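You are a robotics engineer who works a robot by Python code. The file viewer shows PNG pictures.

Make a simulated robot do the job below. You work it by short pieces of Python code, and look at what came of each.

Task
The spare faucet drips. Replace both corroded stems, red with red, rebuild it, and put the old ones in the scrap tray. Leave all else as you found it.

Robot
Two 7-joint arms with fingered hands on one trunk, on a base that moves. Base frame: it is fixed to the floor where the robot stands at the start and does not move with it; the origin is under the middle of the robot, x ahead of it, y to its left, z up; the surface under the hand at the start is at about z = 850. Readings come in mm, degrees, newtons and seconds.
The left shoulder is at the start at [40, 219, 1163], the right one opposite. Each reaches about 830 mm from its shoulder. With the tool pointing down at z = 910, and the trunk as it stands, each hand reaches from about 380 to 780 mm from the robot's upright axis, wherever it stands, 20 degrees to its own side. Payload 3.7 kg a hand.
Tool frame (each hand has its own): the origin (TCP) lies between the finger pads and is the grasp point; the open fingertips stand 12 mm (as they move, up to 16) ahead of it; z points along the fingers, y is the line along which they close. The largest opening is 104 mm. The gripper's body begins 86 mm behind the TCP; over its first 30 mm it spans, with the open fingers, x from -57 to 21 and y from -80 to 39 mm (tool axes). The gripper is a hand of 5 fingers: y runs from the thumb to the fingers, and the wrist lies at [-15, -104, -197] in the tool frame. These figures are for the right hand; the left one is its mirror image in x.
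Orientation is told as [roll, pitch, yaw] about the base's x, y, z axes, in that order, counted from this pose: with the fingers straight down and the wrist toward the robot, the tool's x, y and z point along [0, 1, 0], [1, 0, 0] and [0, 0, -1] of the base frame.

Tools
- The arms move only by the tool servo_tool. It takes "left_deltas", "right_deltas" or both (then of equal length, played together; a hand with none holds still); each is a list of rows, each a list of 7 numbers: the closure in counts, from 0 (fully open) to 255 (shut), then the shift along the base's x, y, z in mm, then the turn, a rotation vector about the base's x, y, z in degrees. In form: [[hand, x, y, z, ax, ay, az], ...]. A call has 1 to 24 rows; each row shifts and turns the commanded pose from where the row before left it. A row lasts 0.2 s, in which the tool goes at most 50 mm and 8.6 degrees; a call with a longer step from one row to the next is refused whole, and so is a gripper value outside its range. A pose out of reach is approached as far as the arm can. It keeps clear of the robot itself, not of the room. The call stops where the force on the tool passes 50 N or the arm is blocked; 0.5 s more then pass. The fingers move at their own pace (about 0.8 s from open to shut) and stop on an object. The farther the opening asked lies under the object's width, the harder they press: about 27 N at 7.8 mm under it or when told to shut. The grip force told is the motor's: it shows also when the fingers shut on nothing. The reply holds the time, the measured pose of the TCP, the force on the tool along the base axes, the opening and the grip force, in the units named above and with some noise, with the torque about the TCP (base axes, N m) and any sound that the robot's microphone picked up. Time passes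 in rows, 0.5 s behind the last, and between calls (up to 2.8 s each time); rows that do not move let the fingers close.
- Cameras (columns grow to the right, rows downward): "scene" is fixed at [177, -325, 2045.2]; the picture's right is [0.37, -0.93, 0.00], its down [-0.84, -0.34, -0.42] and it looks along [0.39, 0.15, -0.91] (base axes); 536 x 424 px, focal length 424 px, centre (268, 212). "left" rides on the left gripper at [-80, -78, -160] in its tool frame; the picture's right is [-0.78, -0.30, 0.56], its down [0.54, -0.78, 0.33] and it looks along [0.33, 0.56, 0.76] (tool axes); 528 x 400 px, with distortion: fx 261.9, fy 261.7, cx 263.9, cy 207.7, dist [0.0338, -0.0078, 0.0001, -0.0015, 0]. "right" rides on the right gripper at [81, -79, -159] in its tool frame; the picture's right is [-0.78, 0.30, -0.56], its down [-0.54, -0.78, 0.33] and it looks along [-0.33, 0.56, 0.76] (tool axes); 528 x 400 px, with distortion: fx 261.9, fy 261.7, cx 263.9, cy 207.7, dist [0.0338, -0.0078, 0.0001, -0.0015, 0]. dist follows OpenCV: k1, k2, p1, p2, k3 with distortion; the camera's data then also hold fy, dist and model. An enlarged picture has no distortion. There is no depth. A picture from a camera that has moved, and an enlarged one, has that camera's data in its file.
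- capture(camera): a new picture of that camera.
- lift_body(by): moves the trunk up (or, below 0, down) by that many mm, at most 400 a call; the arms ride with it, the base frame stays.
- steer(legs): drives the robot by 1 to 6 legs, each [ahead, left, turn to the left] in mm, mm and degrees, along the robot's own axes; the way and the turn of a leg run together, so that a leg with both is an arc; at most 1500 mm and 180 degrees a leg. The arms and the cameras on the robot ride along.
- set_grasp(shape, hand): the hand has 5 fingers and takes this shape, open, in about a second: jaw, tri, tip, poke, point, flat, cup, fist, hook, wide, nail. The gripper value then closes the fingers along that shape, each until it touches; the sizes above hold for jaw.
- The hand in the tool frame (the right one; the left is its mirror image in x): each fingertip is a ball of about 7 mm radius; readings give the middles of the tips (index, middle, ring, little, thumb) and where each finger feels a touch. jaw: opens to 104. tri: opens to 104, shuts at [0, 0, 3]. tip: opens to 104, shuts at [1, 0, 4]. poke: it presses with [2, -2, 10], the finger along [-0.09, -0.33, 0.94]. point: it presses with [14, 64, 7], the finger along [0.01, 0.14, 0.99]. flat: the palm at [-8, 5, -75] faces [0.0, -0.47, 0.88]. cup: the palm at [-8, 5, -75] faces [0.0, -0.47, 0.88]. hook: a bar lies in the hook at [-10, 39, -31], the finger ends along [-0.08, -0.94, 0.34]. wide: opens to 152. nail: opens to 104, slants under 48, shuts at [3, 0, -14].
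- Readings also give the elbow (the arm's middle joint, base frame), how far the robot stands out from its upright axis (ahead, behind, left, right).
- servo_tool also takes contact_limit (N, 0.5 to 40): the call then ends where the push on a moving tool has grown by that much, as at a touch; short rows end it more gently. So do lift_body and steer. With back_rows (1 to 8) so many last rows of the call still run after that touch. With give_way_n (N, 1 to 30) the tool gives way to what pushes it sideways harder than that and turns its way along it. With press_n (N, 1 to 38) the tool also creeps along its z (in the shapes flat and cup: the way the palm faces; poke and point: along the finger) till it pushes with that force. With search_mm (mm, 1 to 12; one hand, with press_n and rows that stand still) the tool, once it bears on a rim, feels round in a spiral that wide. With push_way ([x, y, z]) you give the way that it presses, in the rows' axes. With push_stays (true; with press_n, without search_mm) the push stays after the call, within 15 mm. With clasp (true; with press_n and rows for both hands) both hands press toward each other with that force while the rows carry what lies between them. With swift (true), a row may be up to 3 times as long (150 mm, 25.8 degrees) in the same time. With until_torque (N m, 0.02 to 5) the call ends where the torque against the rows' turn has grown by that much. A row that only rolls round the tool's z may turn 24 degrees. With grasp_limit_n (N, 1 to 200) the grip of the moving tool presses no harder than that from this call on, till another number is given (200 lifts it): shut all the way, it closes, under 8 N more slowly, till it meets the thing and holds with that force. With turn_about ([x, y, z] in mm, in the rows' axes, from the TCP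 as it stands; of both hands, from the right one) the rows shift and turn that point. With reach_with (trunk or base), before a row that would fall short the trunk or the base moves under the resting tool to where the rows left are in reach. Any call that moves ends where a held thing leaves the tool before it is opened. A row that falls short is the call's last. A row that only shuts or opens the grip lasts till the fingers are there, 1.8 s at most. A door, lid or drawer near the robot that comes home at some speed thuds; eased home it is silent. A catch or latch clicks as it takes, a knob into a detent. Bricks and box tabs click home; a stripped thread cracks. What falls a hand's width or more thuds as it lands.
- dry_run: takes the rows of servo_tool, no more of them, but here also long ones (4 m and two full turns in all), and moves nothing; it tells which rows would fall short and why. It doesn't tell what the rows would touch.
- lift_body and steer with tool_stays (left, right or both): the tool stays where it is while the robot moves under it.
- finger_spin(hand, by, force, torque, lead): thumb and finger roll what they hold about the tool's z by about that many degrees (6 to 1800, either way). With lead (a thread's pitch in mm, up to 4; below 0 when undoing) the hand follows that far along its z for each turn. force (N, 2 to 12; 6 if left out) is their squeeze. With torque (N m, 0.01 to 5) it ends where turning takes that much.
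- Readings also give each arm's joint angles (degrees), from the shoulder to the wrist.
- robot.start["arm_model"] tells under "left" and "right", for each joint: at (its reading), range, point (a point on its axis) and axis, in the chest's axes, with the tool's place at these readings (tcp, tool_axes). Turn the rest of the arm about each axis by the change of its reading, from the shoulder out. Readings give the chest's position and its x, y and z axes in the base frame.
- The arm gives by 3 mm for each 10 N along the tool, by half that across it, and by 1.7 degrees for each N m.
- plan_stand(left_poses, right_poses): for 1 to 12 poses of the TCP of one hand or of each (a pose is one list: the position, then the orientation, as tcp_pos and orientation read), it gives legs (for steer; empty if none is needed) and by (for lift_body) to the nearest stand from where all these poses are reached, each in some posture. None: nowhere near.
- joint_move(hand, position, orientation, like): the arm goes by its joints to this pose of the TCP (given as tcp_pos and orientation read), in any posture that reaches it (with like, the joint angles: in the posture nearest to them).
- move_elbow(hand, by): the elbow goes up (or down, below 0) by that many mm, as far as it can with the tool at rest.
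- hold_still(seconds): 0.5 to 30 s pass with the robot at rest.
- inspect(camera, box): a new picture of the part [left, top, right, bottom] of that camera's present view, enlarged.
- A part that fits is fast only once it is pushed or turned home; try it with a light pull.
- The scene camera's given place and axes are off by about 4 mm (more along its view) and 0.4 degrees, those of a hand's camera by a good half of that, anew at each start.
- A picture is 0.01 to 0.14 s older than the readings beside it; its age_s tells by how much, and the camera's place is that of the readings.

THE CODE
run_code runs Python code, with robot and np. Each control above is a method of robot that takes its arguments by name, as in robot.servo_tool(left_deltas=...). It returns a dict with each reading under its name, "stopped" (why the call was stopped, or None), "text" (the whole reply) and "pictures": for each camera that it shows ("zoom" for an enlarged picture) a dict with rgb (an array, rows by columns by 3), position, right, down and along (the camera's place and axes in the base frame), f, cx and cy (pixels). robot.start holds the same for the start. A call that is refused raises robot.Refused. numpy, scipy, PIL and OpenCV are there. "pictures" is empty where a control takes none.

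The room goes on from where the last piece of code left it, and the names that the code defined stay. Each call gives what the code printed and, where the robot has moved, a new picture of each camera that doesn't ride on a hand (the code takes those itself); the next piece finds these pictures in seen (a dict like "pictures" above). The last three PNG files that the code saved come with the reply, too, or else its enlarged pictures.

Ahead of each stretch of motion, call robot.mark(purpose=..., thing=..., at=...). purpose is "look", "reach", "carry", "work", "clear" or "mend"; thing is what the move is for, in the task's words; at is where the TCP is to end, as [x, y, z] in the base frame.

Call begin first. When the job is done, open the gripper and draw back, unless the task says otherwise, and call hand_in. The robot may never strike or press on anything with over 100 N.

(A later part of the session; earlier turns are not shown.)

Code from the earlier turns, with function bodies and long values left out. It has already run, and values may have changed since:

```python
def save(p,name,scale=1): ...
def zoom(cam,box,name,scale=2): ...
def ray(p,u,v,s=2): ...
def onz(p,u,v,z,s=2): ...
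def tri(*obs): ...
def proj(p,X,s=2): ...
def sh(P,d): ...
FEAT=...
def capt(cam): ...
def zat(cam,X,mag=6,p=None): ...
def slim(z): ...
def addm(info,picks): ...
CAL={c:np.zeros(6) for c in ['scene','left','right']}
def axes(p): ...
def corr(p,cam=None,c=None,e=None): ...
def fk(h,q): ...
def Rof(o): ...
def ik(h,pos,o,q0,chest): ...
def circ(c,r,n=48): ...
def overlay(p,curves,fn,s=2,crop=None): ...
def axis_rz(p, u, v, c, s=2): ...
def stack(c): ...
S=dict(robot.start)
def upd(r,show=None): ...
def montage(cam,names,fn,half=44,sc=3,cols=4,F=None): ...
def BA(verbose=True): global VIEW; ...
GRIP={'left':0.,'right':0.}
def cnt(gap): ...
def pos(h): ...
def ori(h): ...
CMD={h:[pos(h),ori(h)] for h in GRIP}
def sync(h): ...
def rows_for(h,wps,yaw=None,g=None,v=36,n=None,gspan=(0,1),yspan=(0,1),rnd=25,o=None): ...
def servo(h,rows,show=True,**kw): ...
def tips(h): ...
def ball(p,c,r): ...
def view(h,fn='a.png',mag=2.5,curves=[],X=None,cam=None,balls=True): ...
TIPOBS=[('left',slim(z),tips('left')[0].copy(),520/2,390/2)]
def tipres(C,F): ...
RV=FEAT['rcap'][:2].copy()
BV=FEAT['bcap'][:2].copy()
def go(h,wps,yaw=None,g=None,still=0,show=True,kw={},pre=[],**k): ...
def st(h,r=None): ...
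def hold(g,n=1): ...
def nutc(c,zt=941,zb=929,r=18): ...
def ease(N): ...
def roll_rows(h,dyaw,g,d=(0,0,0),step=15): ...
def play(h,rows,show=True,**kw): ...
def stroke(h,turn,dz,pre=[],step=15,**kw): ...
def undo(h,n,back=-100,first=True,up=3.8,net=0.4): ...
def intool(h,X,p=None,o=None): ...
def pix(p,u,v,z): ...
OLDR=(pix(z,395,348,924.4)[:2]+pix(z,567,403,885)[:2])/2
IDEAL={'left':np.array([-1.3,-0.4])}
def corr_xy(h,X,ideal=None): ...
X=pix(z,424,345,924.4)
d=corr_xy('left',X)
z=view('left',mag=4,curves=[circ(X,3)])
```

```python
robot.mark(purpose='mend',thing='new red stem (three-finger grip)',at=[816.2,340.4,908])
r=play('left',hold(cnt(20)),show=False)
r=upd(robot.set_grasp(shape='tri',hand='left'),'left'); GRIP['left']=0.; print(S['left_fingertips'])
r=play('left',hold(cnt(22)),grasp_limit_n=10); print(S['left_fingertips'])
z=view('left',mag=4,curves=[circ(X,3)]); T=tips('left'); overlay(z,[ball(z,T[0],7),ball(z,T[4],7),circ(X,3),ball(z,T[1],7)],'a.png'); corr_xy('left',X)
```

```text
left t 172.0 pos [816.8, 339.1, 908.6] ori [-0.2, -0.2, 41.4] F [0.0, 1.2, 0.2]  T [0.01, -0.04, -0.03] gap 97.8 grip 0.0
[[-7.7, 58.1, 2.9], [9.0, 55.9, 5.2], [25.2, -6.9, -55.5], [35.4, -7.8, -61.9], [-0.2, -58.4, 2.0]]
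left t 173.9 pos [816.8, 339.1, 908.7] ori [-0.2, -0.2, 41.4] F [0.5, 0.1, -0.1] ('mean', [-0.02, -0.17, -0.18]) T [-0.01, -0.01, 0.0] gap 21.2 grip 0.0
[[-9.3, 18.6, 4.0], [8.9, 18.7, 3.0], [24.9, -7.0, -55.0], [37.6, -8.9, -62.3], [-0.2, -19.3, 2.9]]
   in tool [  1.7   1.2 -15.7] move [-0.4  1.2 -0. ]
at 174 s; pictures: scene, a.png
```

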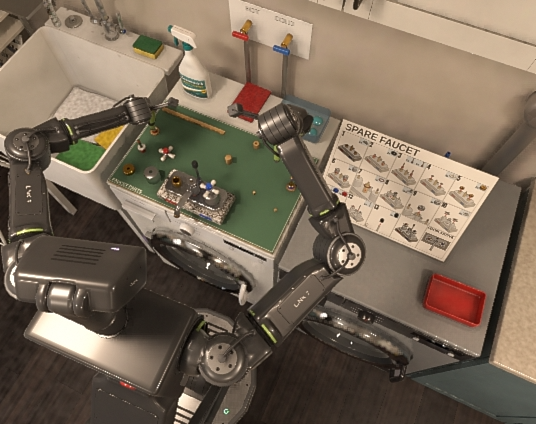

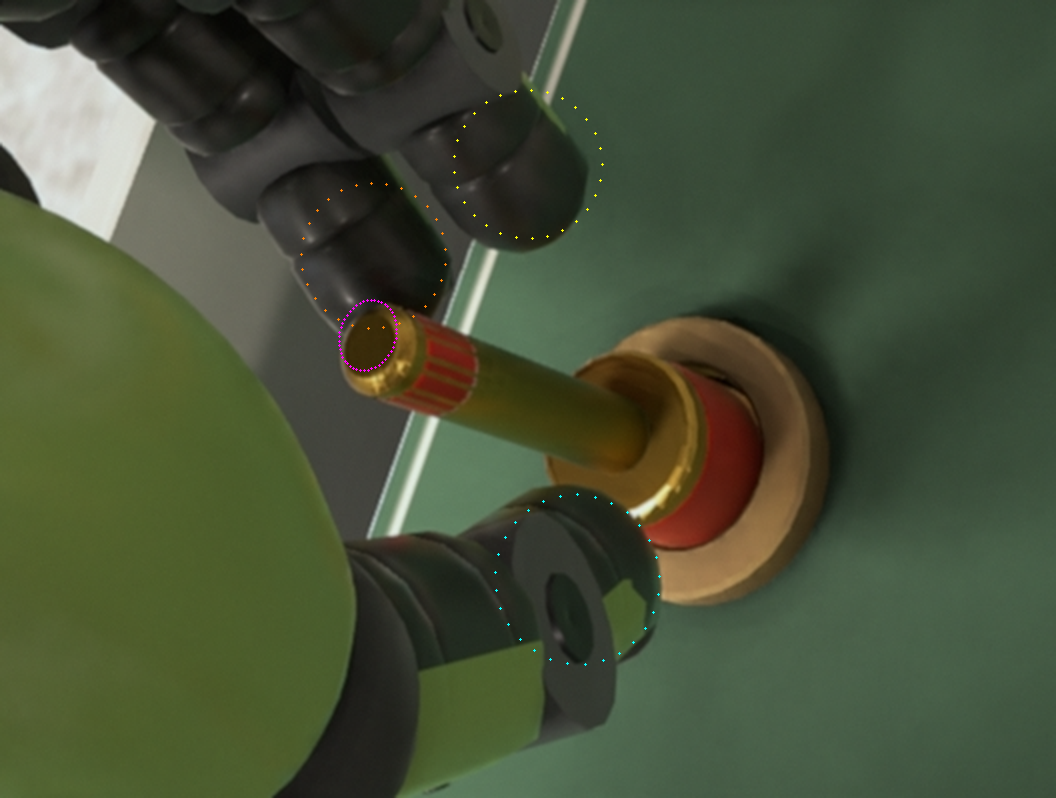

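```python
r=play('left',[[cnt(14),-1.2,0.1,0,0,0,0]]+hold(255,2),grasp_limit_n=10); print(S['left_fingertips'])
def view(h,fn='a.png',mag=2.5,curves=[],X=None,cam=None,balls=True):
    z=zat(cam or h,pos(h)-[0,0,8] if X is None else X,mag); T=tips(h)
    idx=[0,4]+([1] if S[h+'_shape']=='tri' else [])
    overlay(z,curves+([np.vstack([ball(z,T[i],7)[::2] for i in idx])] if balls else []),fn); return z
z=view('left',mag=4,curves=[circ(X,3)])
```

```text
left t 175.6 pos [815.4, 339.4, 907.8] ori [-0.2, -0.2, 41.4] F [0.6, -0.9, -0.5] ('mean', [-0.5, 0.0, -0.03]) T [-0.01, 0.06, -0.01] gap 0.1 grip 7.1
   | left_touch: [[-3.7, 12.0, -11.7], [4.4, 7.8, -1.0], -, -, [-0.9, 4.0, 2.4]]
[[-7.6, 4.9, 2.6], [8.8, 2.9, 1.9], [24.8, -6.3, -58.2], [36.2, -7.9, -64.9], [-1.3, -1.9, 1.3]]
at 176 s; pictures: scene, a.png
```

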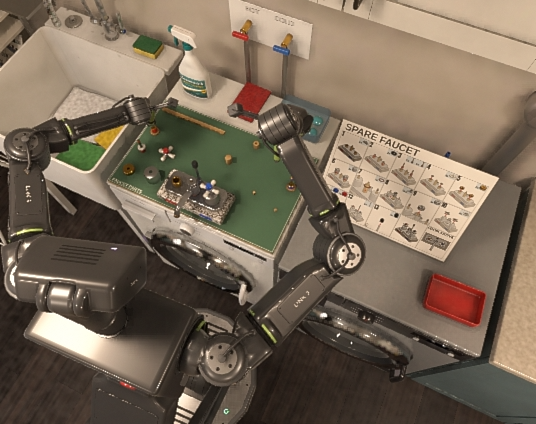

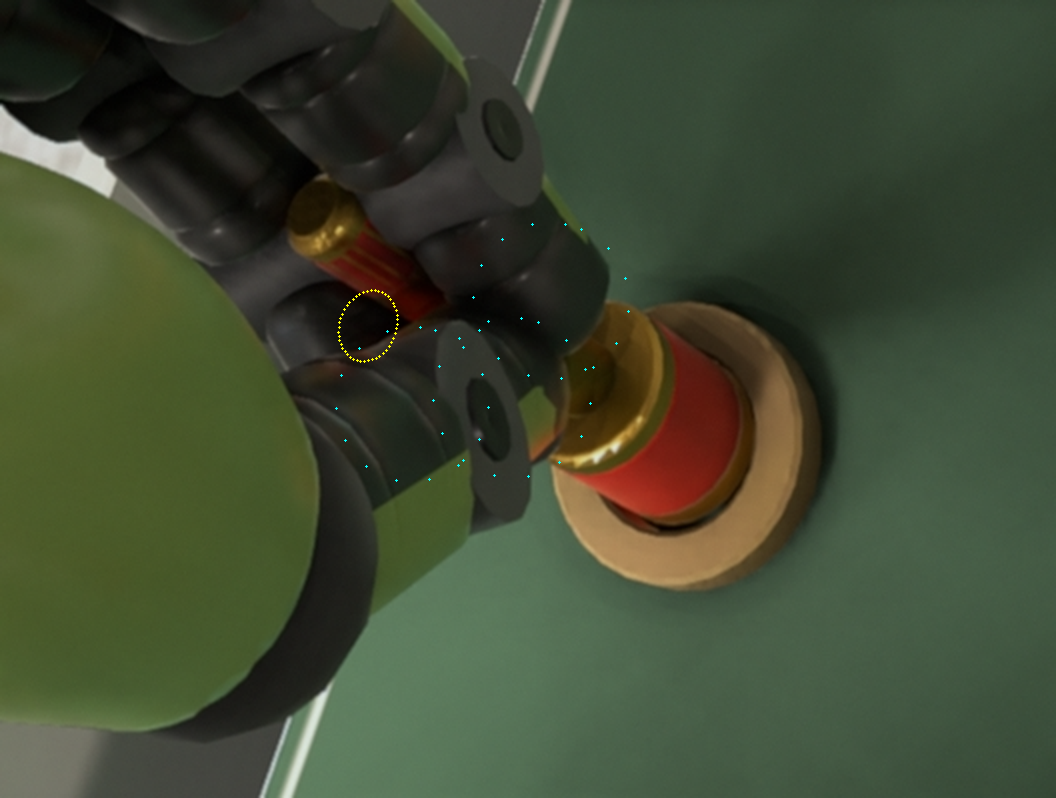

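```python
robot.mark(purpose='mend',thing='new red stem (back to the fingertip pinch)',at=[816.0,340.2,908])
r=play('left',[[cnt(g),0,0,0,0,0,0] for g in (4,8,12,17,24)])
z=view('left','b.png',mag=4,curves=[circ(X,3)])
```

```text
left t 177.7 pos [815.6, 339.7, 908.1] ori [-0.2, -0.2, 41.4] F [-1.3, 1.2, -0.6] ('mean', [-0.43, 0.1, -0.42]) T [0.02, 0.01, -0.02] gap 27.3 grip 0.1
   | left_touch: [[-3.0, 29.5, -11.9], [2.5, 21.5, 3.3], -, -, -]
at 178 s; pictures: scene, b.png
```

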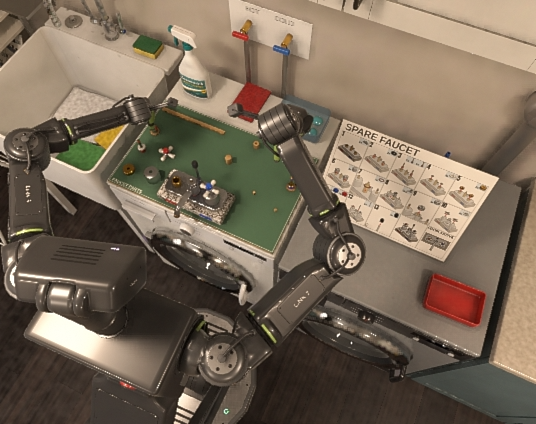

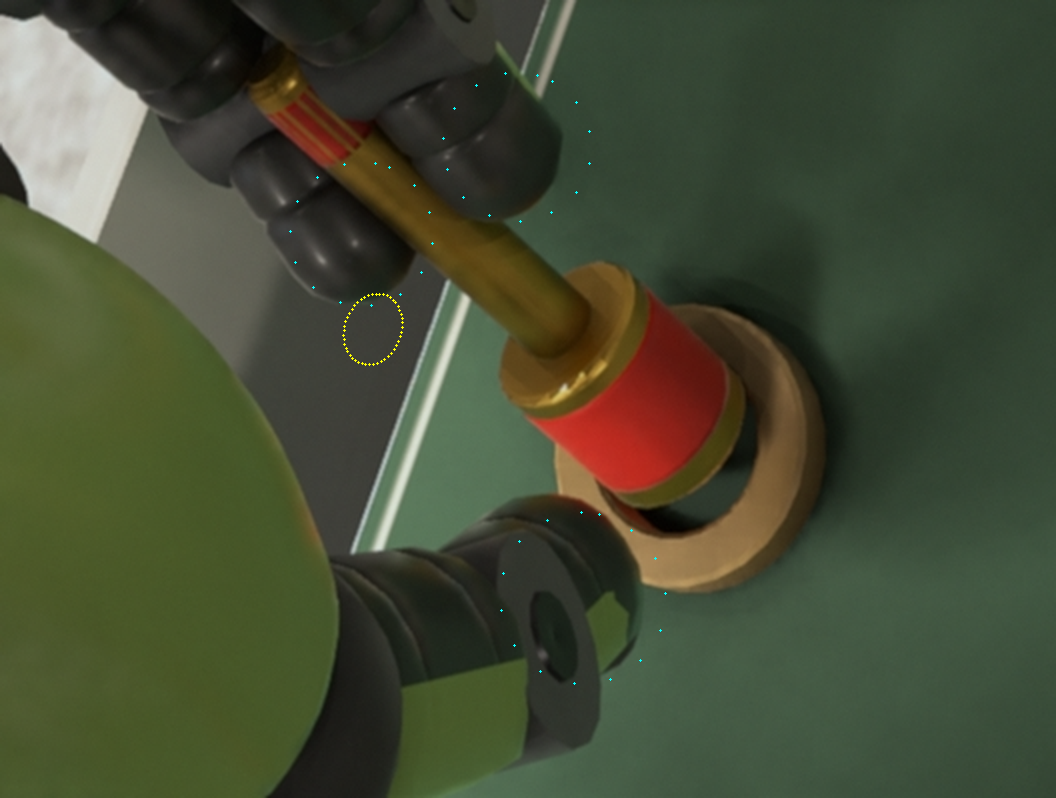

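```python
robot.mark(purpose='mend',thing='new red stem (stand it upright in the grip)',at=[810,334,908])
r=play('left',[[cnt(g),0,0,0,0,0,0] for g in (19,14,9,4,0)]+hold(255),grasp_limit_n=10); print(S['left_fingertips'])
z=view('left','b.png',mag=4,curves=[circ(X,3)])
zs=zat('scene',[*X[:2],900],9); overlay(zs,[circ(X,3)],'a.png')
```

```text
left t 180.4 pos [815.6, 339.6, 908.0] ori [-0.2, -0.2, 41.4] F [0.2, 0.0, 0.0] ('mean', [-0.02, 0.04, -0.27]) T [0.0, -0.02, 0.01] gap 4.5 grip 9.9
   | left_touch: [[-4.7, 8.3, 2.3], [4.4, 8.6, -0.1], -, -, [0.8, 4.7, 1.3]]
[[-7.8, 5.7, 2.0], [9.3, 6.0, 2.3], [26.3, -3.8, -65.1], [36.8, -5.2, -70.6], [-0.6, -0.3, 0.4]]
at 180 s; pictures: scene, b.png, a.png
```

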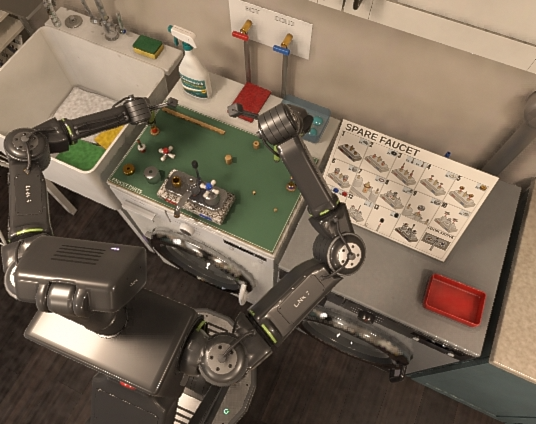

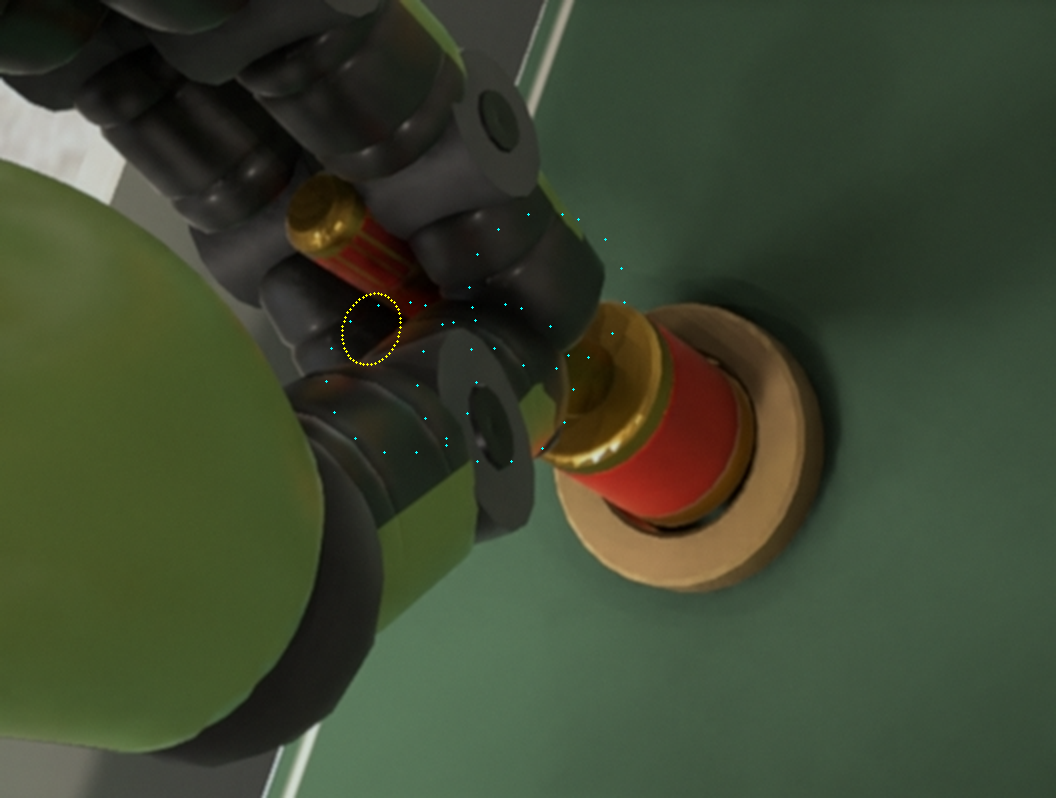

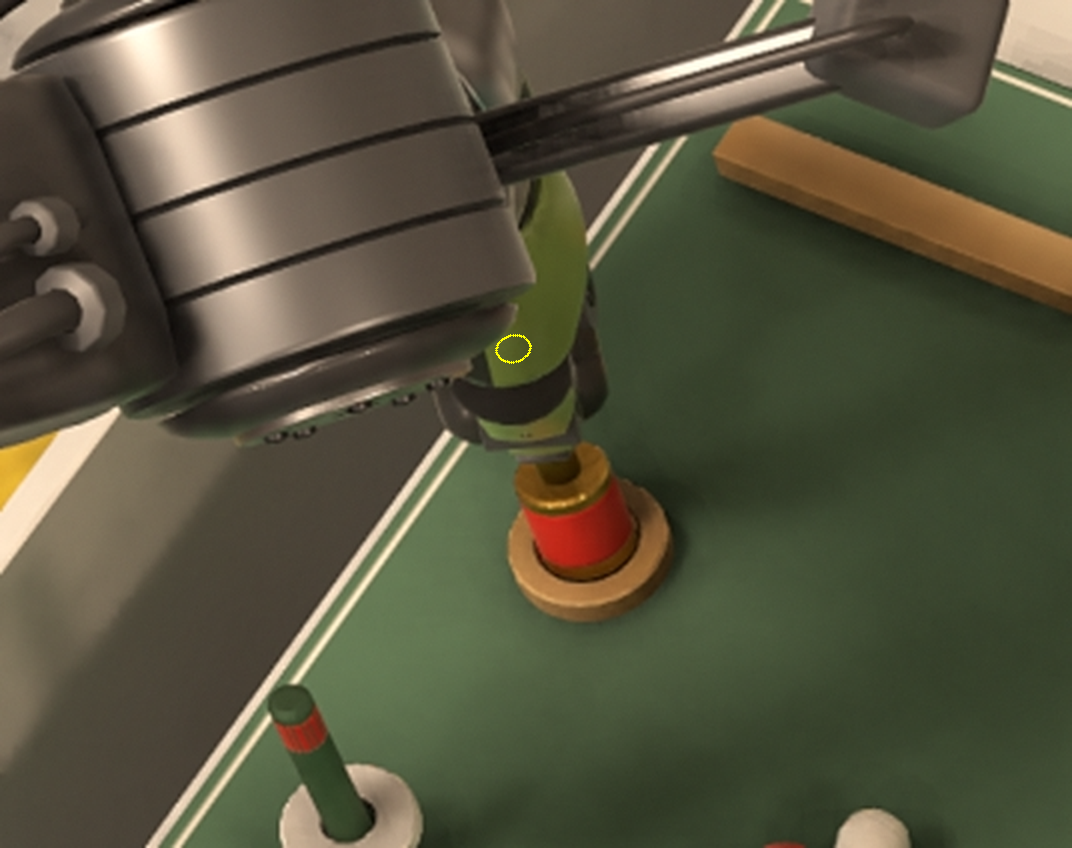

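```python
r=go('left',[CMD['left'][0]+[-4.9,-4.1,-1.0]],n=5,still=2)
z=view('left','b.png',mag=4,curves=[circ(X,3),circ([*X[:2],882],9.2)],balls=False)
zs=zat('scene',[*X[:2],900],9); overlay(zs,[circ(X,3),circ([*X[:2],882],9.2)],'a.png')
```

```text
left t 181.9 pos [809.8, 335.9, 907.2] ori [-0.1, -0.2, 41.5] F [0.2, -0.3, -0.1] ('mean', [-0.08, 0.15, 0.48]) T [0.05, -0.04, 0.0] gap 3.9 grip 9.8
   | left_touch: [[-4.6, 8.8, -1.4], [3.7, 9.5, 0.4], -, -, [0.1, 6.1, 0.4]]
   err [0.4 0.7 0.2] [-0.1 -0.2 -0. ]
at 182 s; pictures: scene, b.png, a.png
```

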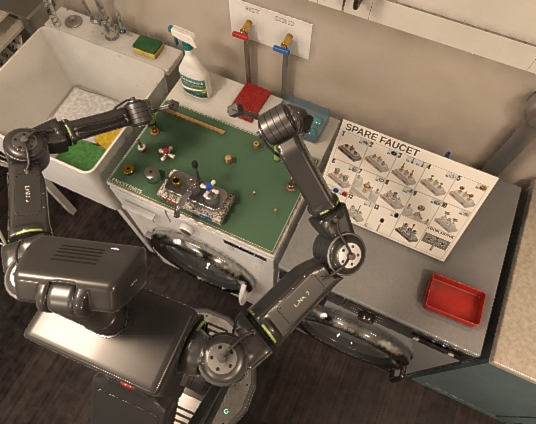

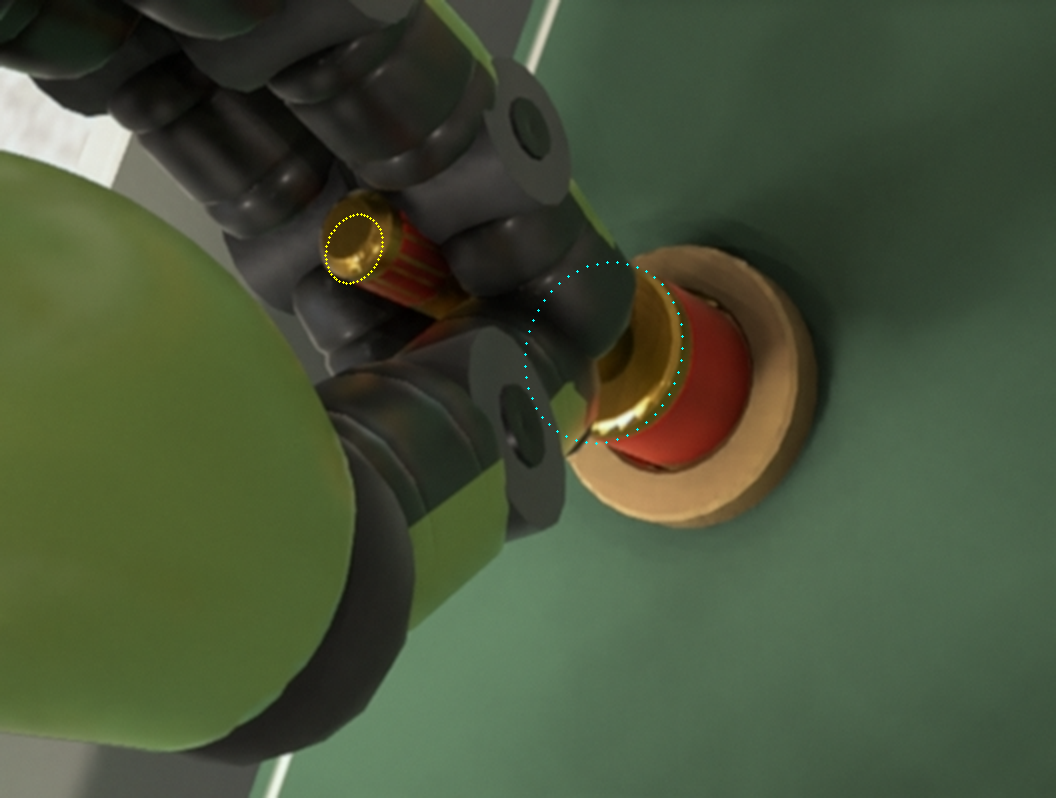

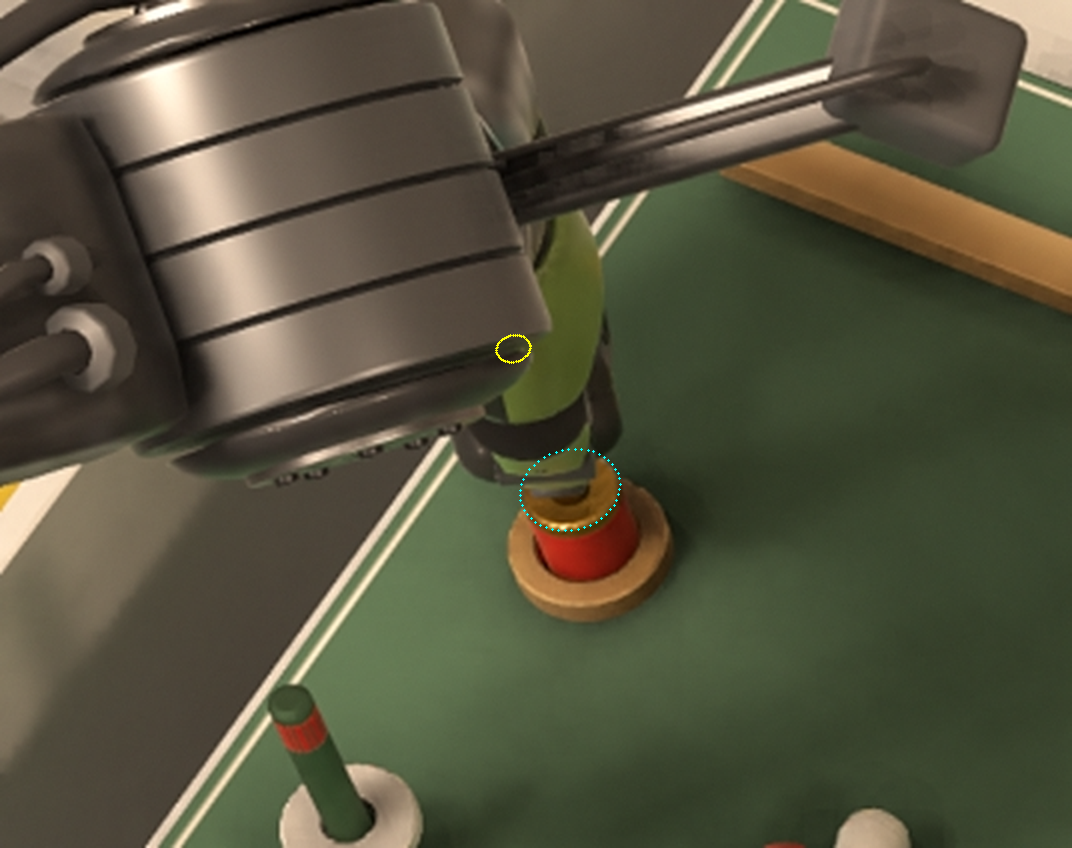

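```python
ZH=z; off=X[:2]-pos('left')[:2]; print(off)
tg=RV-off; c=CMD['left'][0]
robot.mark(purpose='carry',thing='new red stem',at=[*tg,960])
r=go('left',[c+[0,0,16]],n=4)
if not r['stopped'] and S['left_grasp_force']>5:
    r=go('left',[[c[0],c[1],1005],[tg[0],tg[1],1008],[tg[0],tg[1],984]],rnd=50,v=32)
z=view('left','b.png',mag=4,X=[*RV,955],curves=[circ([*RV,932],13.3),circ([*RV,932],9.8),circ([*RV,pos('left')[2]-45],9.2),circ([*RV,pos('left')[2]-25],9.2),circ([*RV,pos('left')[2]+17],3)],balls=False)
zs=zat('scene',[*RV,940],12); overlay(zs,[circ([*RV,932],9.8),circ([*RV,pos('left')[2]-45],9.2)],'a.png')
```

```text
[6.7 5.3]
left t 183.0 pos [810.5, 334.5, 924.3] ori [-0.2, -0.1, 41.5] F [0.1, 0.1, -1.3]  T [-0.01, 0.0, 0.0] gap 3.9 grip 9.7
   | left_touch: [[-5.0, 9.4, -0.7], [4.2, 8.5, 0.6], -, -, [0.0, 5.4, 1.5]]
   err [ 1.1 -0.7  1.3] [-0.2 -0.1 -0. ]
left t 185.9 pos [639.6, 155.8, 985.1] ori [-0.2, -0.3, 41.5] F [-0.1, 0.1, 0.3]  T [0.0, -0.01, 0.01] gap 3.8 grip 9.9
   | left_touch: [[-3.8, 9.6, -0.9], [4.2, 9.1, -0.3], -, -, [0.4, 5.1, 0.4]]
   err [-0.8 -0.2  1.1] [-0.2 -0.3 -0. ]
at 186 s; pictures: scene, b.png, a.png
```

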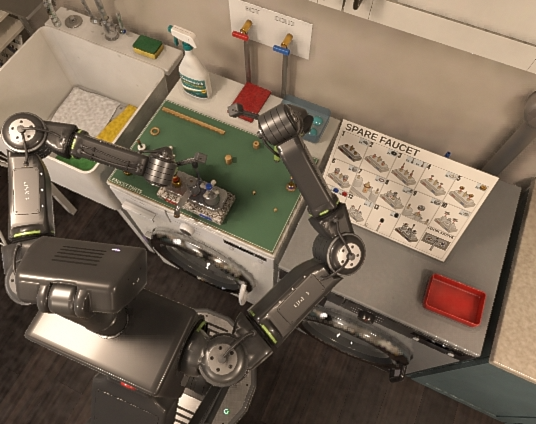

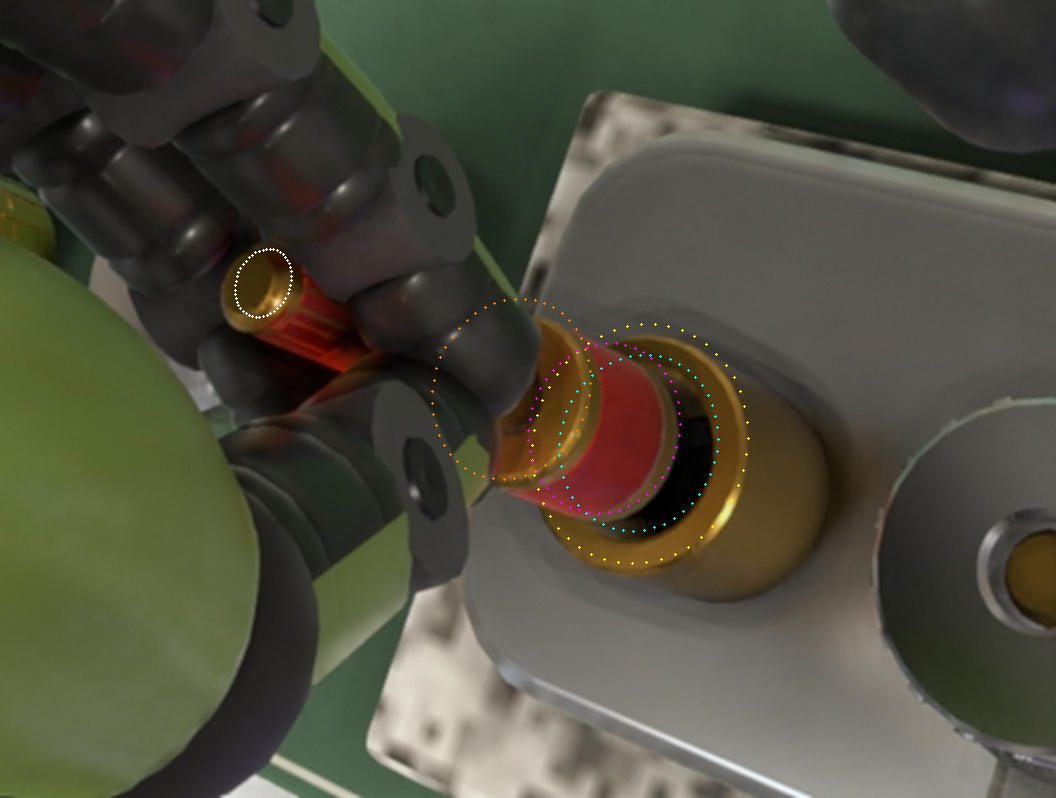

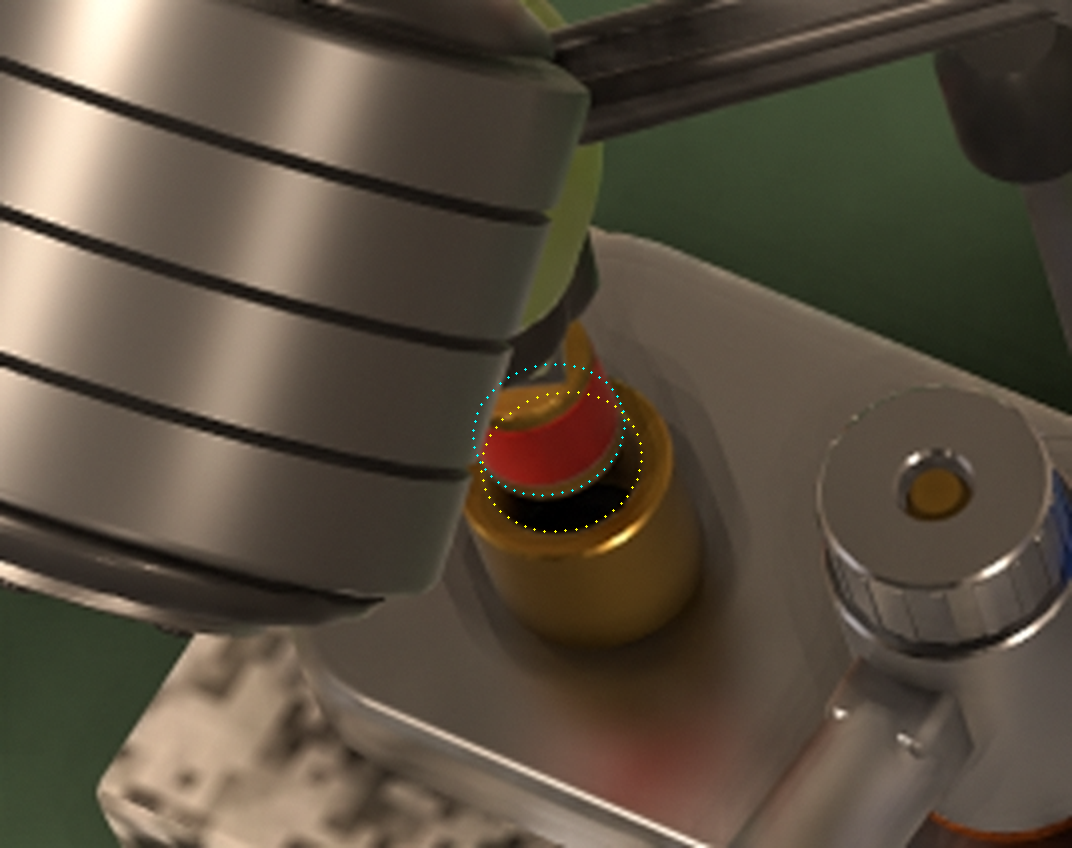

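```python
robot.mark(purpose='work',thing='new red stem (into its valve)',at=[*tg,959])
r=go('left',[CMD['left'][0]+[0,0,-31]],n=12,kw=dict(contact_limit=5))
z=view('left','b.png',mag=4,X=[*RV,955],curves=[circ([*RV,932],13.3),circ([*RV,976],3)],balls=False)
```

```text
left t 188.9 pos [641.2, 154.2, 957.7] ori [-0.3, -0.4, 41.5] F [-1.1, -0.4, 1.4]  T [0.03, 0.0, 0.03] gap 2.2 grip 9.8
   | left_touch: [[-5.9, 7.1, -2.3], [4.2, 8.1, -1.8], -, -, [-1.4, 4.6, 1.4]]
   | stopped in row 12 (left hand): the force on the tool changed by as much as was asked; the commanded pose now lies on the row's line, as far along as the tool got
at 189 s; pictures: scene, b.png
```

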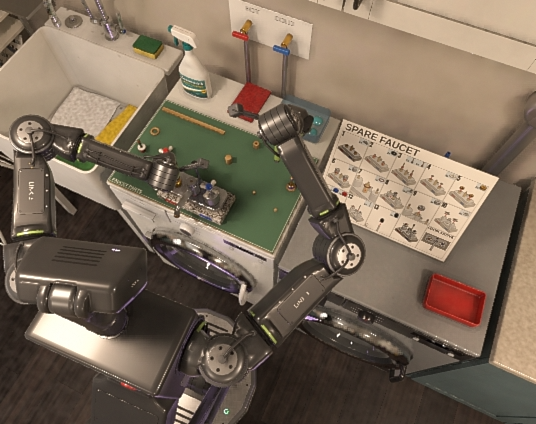

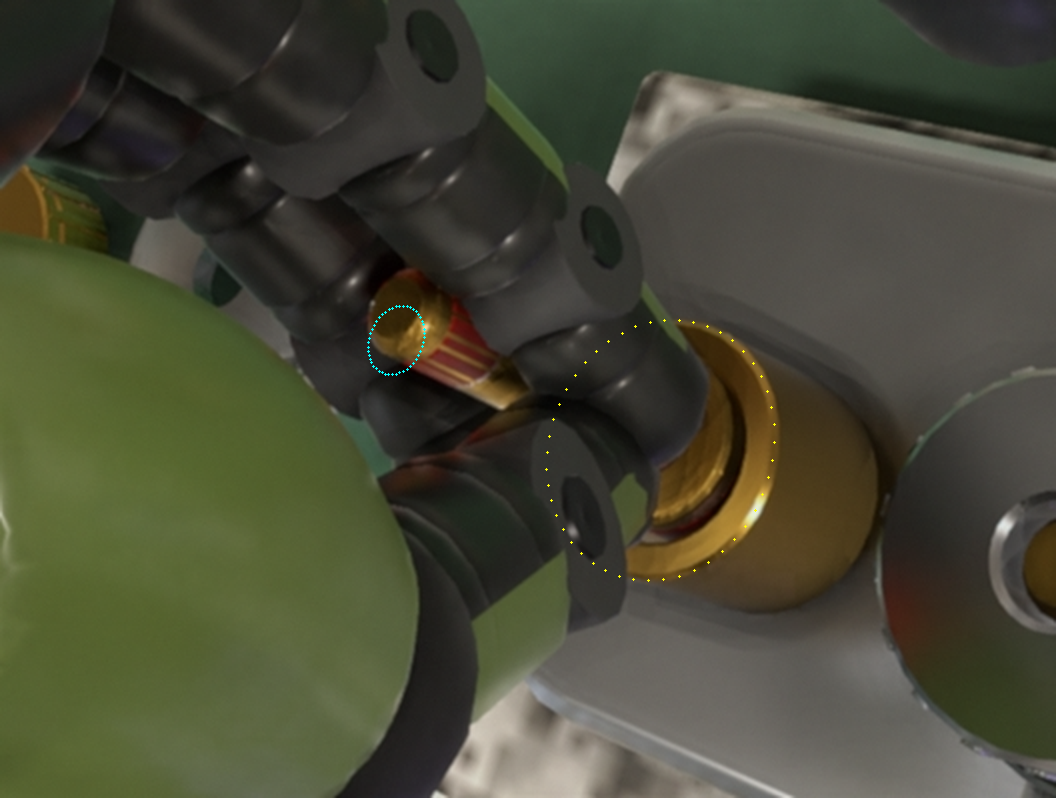

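```python
robot.mark(purpose='clear',thing='new red stem',at=[641,155,958])
r=play('left',[[cnt(g),0,0,0,0,0,0] for g in (5,11,18,26,34)])
z=view('left','b.png',mag=4,X=[*RV,955],curves=[circ([*RV,932],13.3),circ([*RV,976],3)],balls=False)
```

```text
left t 191.7 pos [641.0, 155.1, 957.4] ori [-0.3, -0.3, 41.5] F [-0.8, 0.1, 0.3] ('mean', [-0.29, -0.31, 0.61]) T [-0.02, 0.02, 0.03] gap 33.2 grip 0.1
at 192 s; pictures: scene, b.png
```

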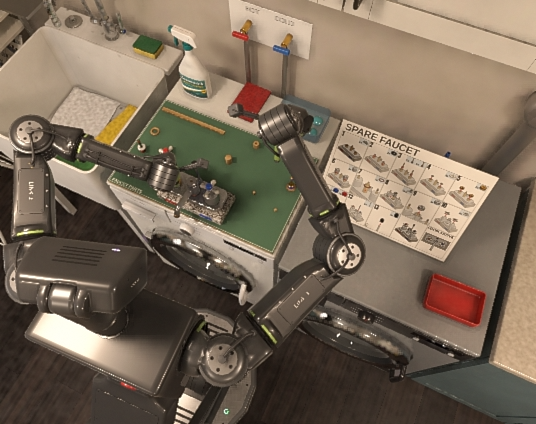

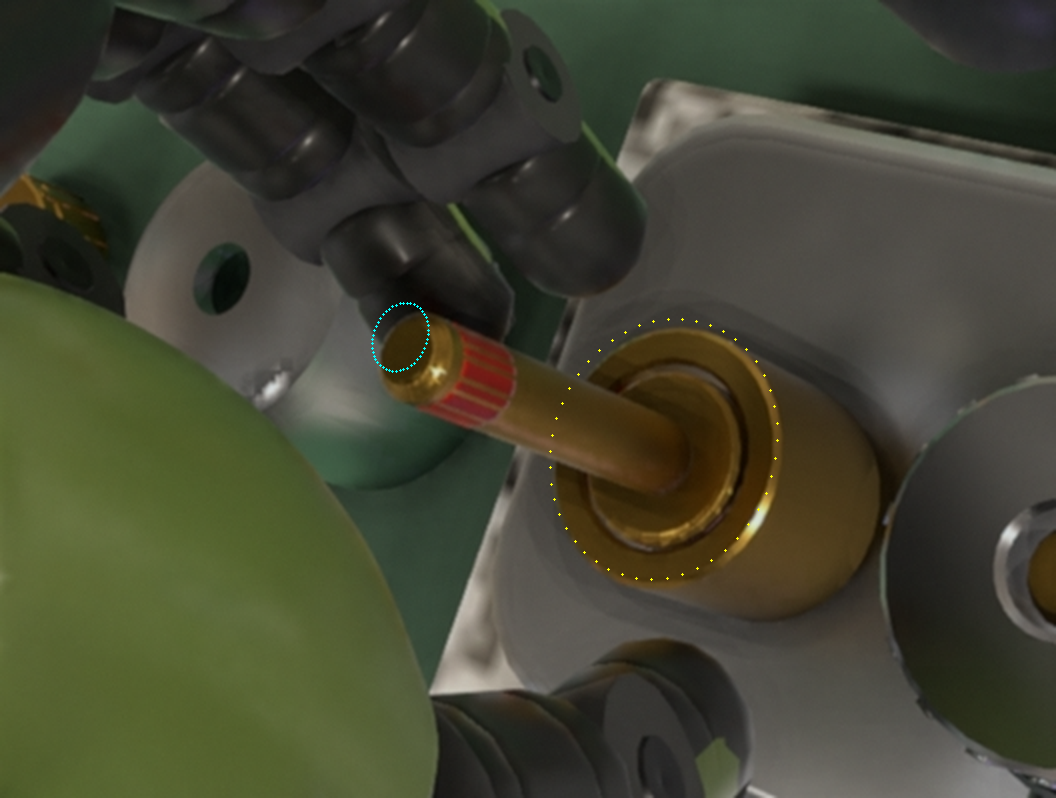

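```python
robot.mark(purpose='clear',thing='new red stem',at=[*OLDR,960])
c=CMD['left'][0]
r=go('left',[[c[0]+2,c[1]+2,1020],[*OLDR,1010],[*OLDR,960]],g=cnt(40),rnd=30)
CMD['right']=[np.array([745.9,-145.4,1178.6]),np.array([0,0.2,0.3])]
robot.mark(purpose='reach',thing='blue handle',at=[*BV,975])
r=go('right',[[*BV,1130],[*BV,1060]],yaw=-48.5,g=cnt(42),rnd=50,yspan=(0,0.85))
print(S['right_joint angles'],S['right_fingertips'])
MI=montage('right',['bcap','snut','bstem','peg1','peg2','cFR','cNR','bigpeg','holepeg'],'b.png',half=88,sc=2,cols=3)
z=view('right',mag=3,X=pos('right'))
```

```text
left t 194.7 pos [736.3, 341.3, 958.5] ori [-0.3, -0.3, 41.5] F [0.2, -0.1, 0.4]  T [0.0, 0.0, 0.0] gap 39.2 grip 0.1
   err [ 0.6 -0.2 -1.5] [-0.3 -0.3 -0. ]
right t 197.8 pos [637.9, 42.4, 1063.1] ori [-0.2, -0.1, -48.4] F [-0.1, 0.6, -0.8]  T [-0.01, -0.01, 0.0] gap 40.0 grip 0.0
   err [-2.8  0.4  3.1] [-0.2 -0.1  0.1]
[111.9, -2.9, -96.6, 84.6, -94.9, 110.1, -49.9] [[1.7, 28.7, 3.8], [-8.9, -3.8, -47.0], [-25.1, -7.2, -54.5], [-37.8, -7.9, -60.5], [0.3, -29.4, 3.0]]
at 198 s; pictures: scene, b.png, a.png
```

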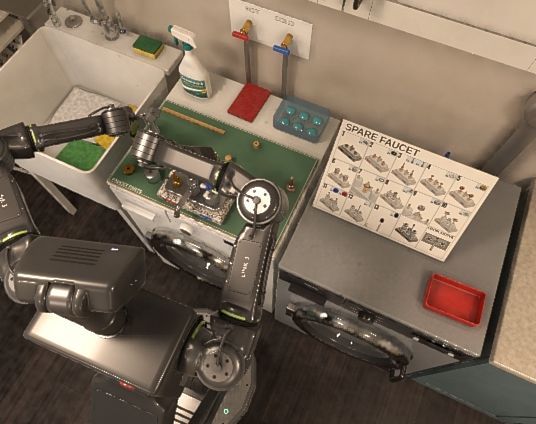

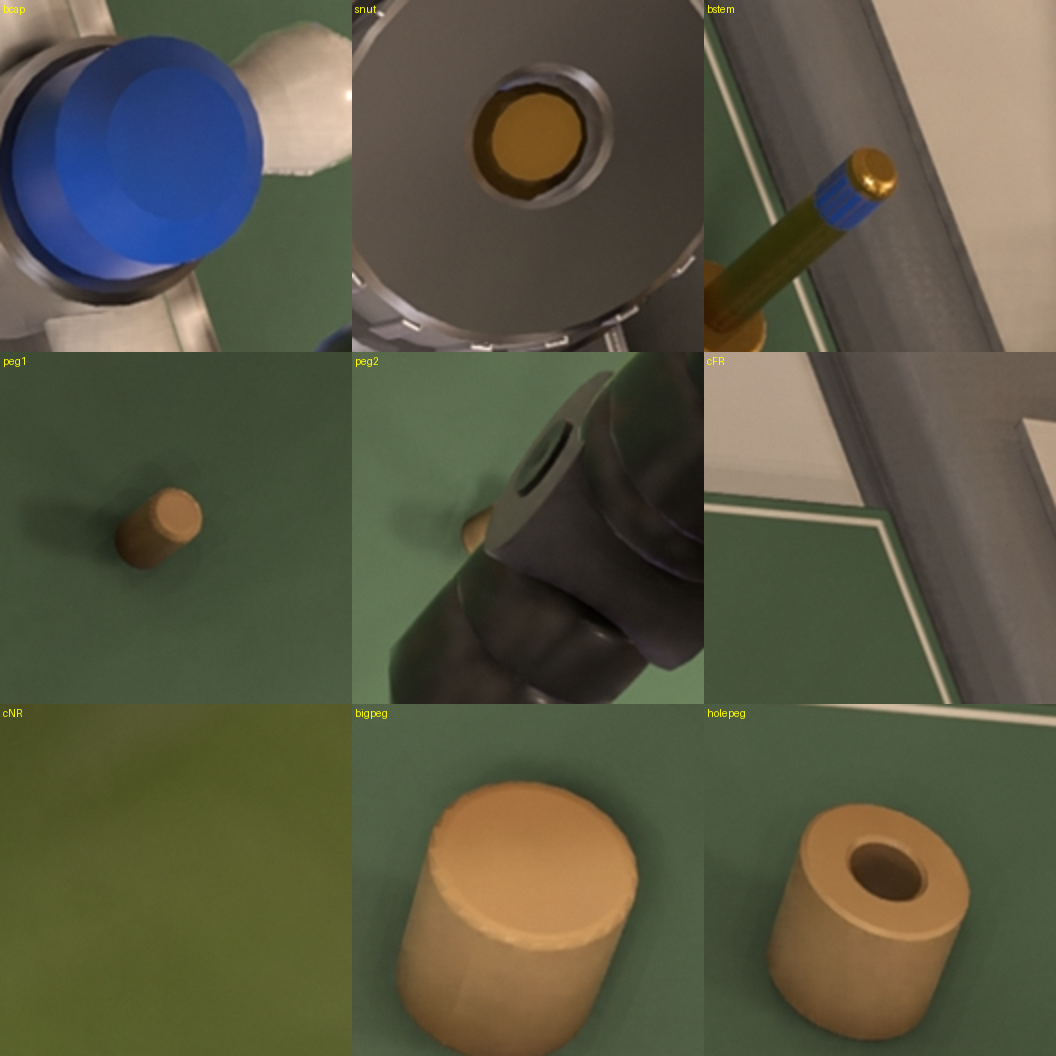

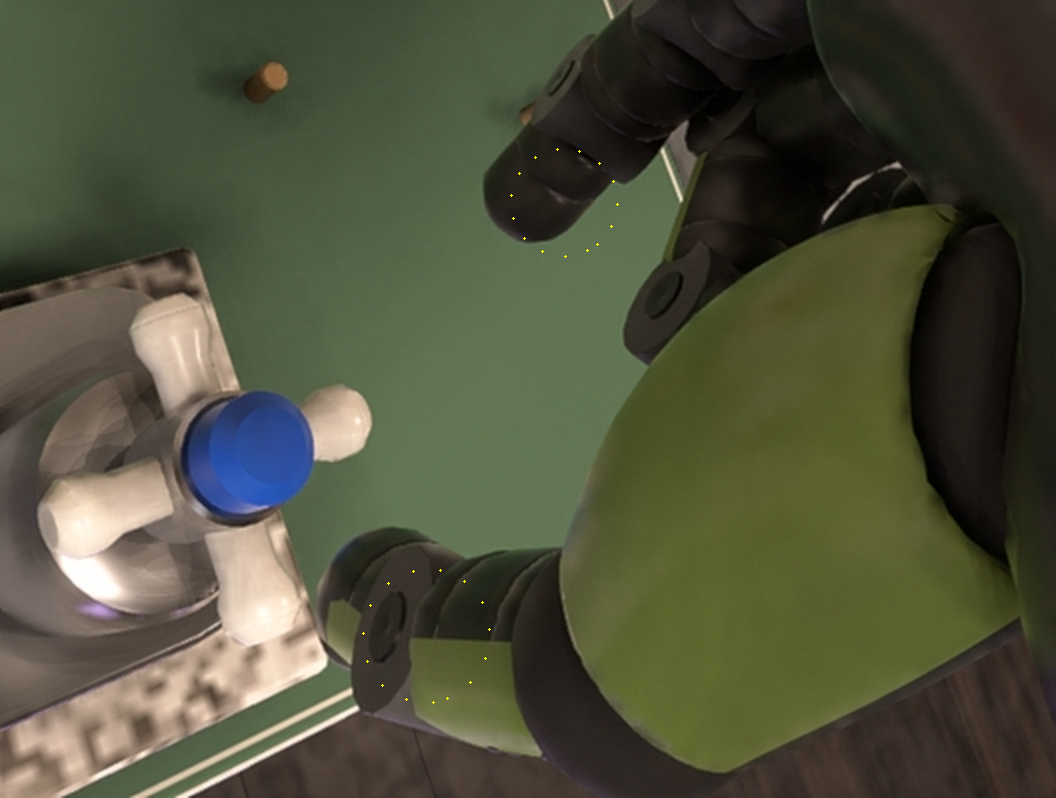

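```python
addm(MI,{'bcap':(177,143),'snut':(542,135),'bstem':(876,166),'peg1':(178,515),'cFR':(881,523),'bigpeg':(532,862),'holepeg':(886,869)})
Tn=pos('right')+Rof(ori('right'))@np.array([0.6,28.7,3.6])
TIPOBS.append(('right',slim(z),Tn,537/2,188/2))
Tn=pos('right')+Rof(ori('right'))@np.array([0.0,-29.4,3.0])
TIPOBS.append(('right',slim(z),Tn,392/2,604/2))
CAL0={k:v.copy() for k,v in CAL.items()}; FEAT0={k:np.array(v).copy() for k,v in FEAT.items()}
BA(); print(np.round(tipres(CAL,FEAT),1))
```

```text
scene [-2.4, 4.76, -3.45, 0.27, 0.13, -0.12] [2.13, 2.36, 2.37, 0.11, 0.09, 0.09]
left [-0.32, 1.04, -0.41, -0.05, -0.03, 0.03] [0.92, 0.6, 1.01, 0.1, 0.08, 0.09]
right [3.39, 3.12, -1.31, 0.01, 0.24, 0.15] [0.71, 0.58, 1.1, 0.1, 0.09, 0.1]
bcap [639.5  39.3 995.8] [0.5 0.6 1.2]
bigpeg [800.7  60.5 892.1] [0.8 0.6 1.5]
bstem [ 789.1 -159.3  924.4] [0.9 0.8 1.4]
cFL [949.4 369.2 862.1] [1.2 0.9 1.5]
cFR [ 917.6 -202.8  862.3] [1.2 1.  1.6]
cNL [597.3 388.2 862.1] [0.8 0.8 1.5]
cNR [ 566.  -182.9  862. ] [0.8 1.  1.6]
holepeg [887.6   0.5 884.1] [0.9 0.7 1.5]
peg1 [724.1 -60.6 873.7] [0.7 0.7 1.4]
peg2 [ 694.4 -143.9  873.6] [0.8 0.8 1.4]
rcap [646.1 159.1 995.7] [0.5 0.6 1.2]
rstem [816.4 339.9 924.4] [0.8 0.7 1.4]
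snut [642.8  99.2 974.2] [0.5 0.6 1.3]
left [ 311.4  200.4 1330.2] [0.11, 0.09, -0.16, 0.02, 0.03, 0.04]
left [ 490.5  201.4 1330.2] [-0.19, -1.09, 0.95, -0.03, -0.0, -0.07]
left [ 640.2   51.3 1169.8] [0.15, 0.07, -0.47, 0.03, -0.02, 0.01]
left [ 640.9   47.4 1250.2] [-0.27, 0.4, 0.09, -0.06, -0.05, 0.01]
right [ 486.3  -65.1 1338.4] [0.3, 0.06, -0.33, -0.03, 0.01, -0.02]
right [ 648.7  154.1 1221.9] [-0.06, -0.03, -0.09, 0.04, 0.01, -0.01]
right [ 666.8  -63.7 1339.4] [-0.51, -0.08, 0.95, 0.02, -0.04, 0.06]
rms 0.39063804123337365 []
[ 1.4 -0.4  0.7  0.2  0.7  0.6]
at 198 s; pictures: none, as the robot has not moved
```

```python
RV=np.array([646.1,159.2]); BV=FEAT['bcap'][:2].copy(); NB=FEAT['bstem'][:2].copy()
OLDR=OLDR+[-0.6,-1.2]
r=go('right',[[BV[0]+1.2,BV[1],1003]],v=22,g=cnt(38))
z=view('right','b.png',mag=3,curves=[circ(FEAT['bcap'],6)])
e=pos('right')-CMD['right'][0]
r=go('right',[[BV[0]-0.6*e[0]+0.3,BV[1]-0.6*e[1]-0.3,977.5-0.7*e[2]]],n=4)
z=view('right',mag=3,curves=[circ(FEAT['bcap'],6)]); corr_xy('right',FEAT['bcap'],[0,-0.5])
```

```text
right t 199.1 pos [639.3, 39.2, 1005.9] ori [-0.2, -0.1, -48.4] F [-0.4, -0.6, -0.2]  T [0.01, 0.01, -0.02] gap 38.5 grip 0.1
   err [-1.4 -0.1  2.9] [-0.2 -0.1  0.1]
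right t 200.2 pos [638.6, 39.1, 979.0] ori [-0.2, -0.1, -48.4] F [-0.5, 0.6, 0.1]  T [0.02, 0.03, 0.02] gap 38.5 grip 0.0
   err [-2.  -0.   3.5] [-0.2 -0.1  0.1]
   in tool [  0.7   0.4 -16.8] move [ 1.2 -0.2 -0. ]
at 200 s; pictures: scene, b.png, a.png
```

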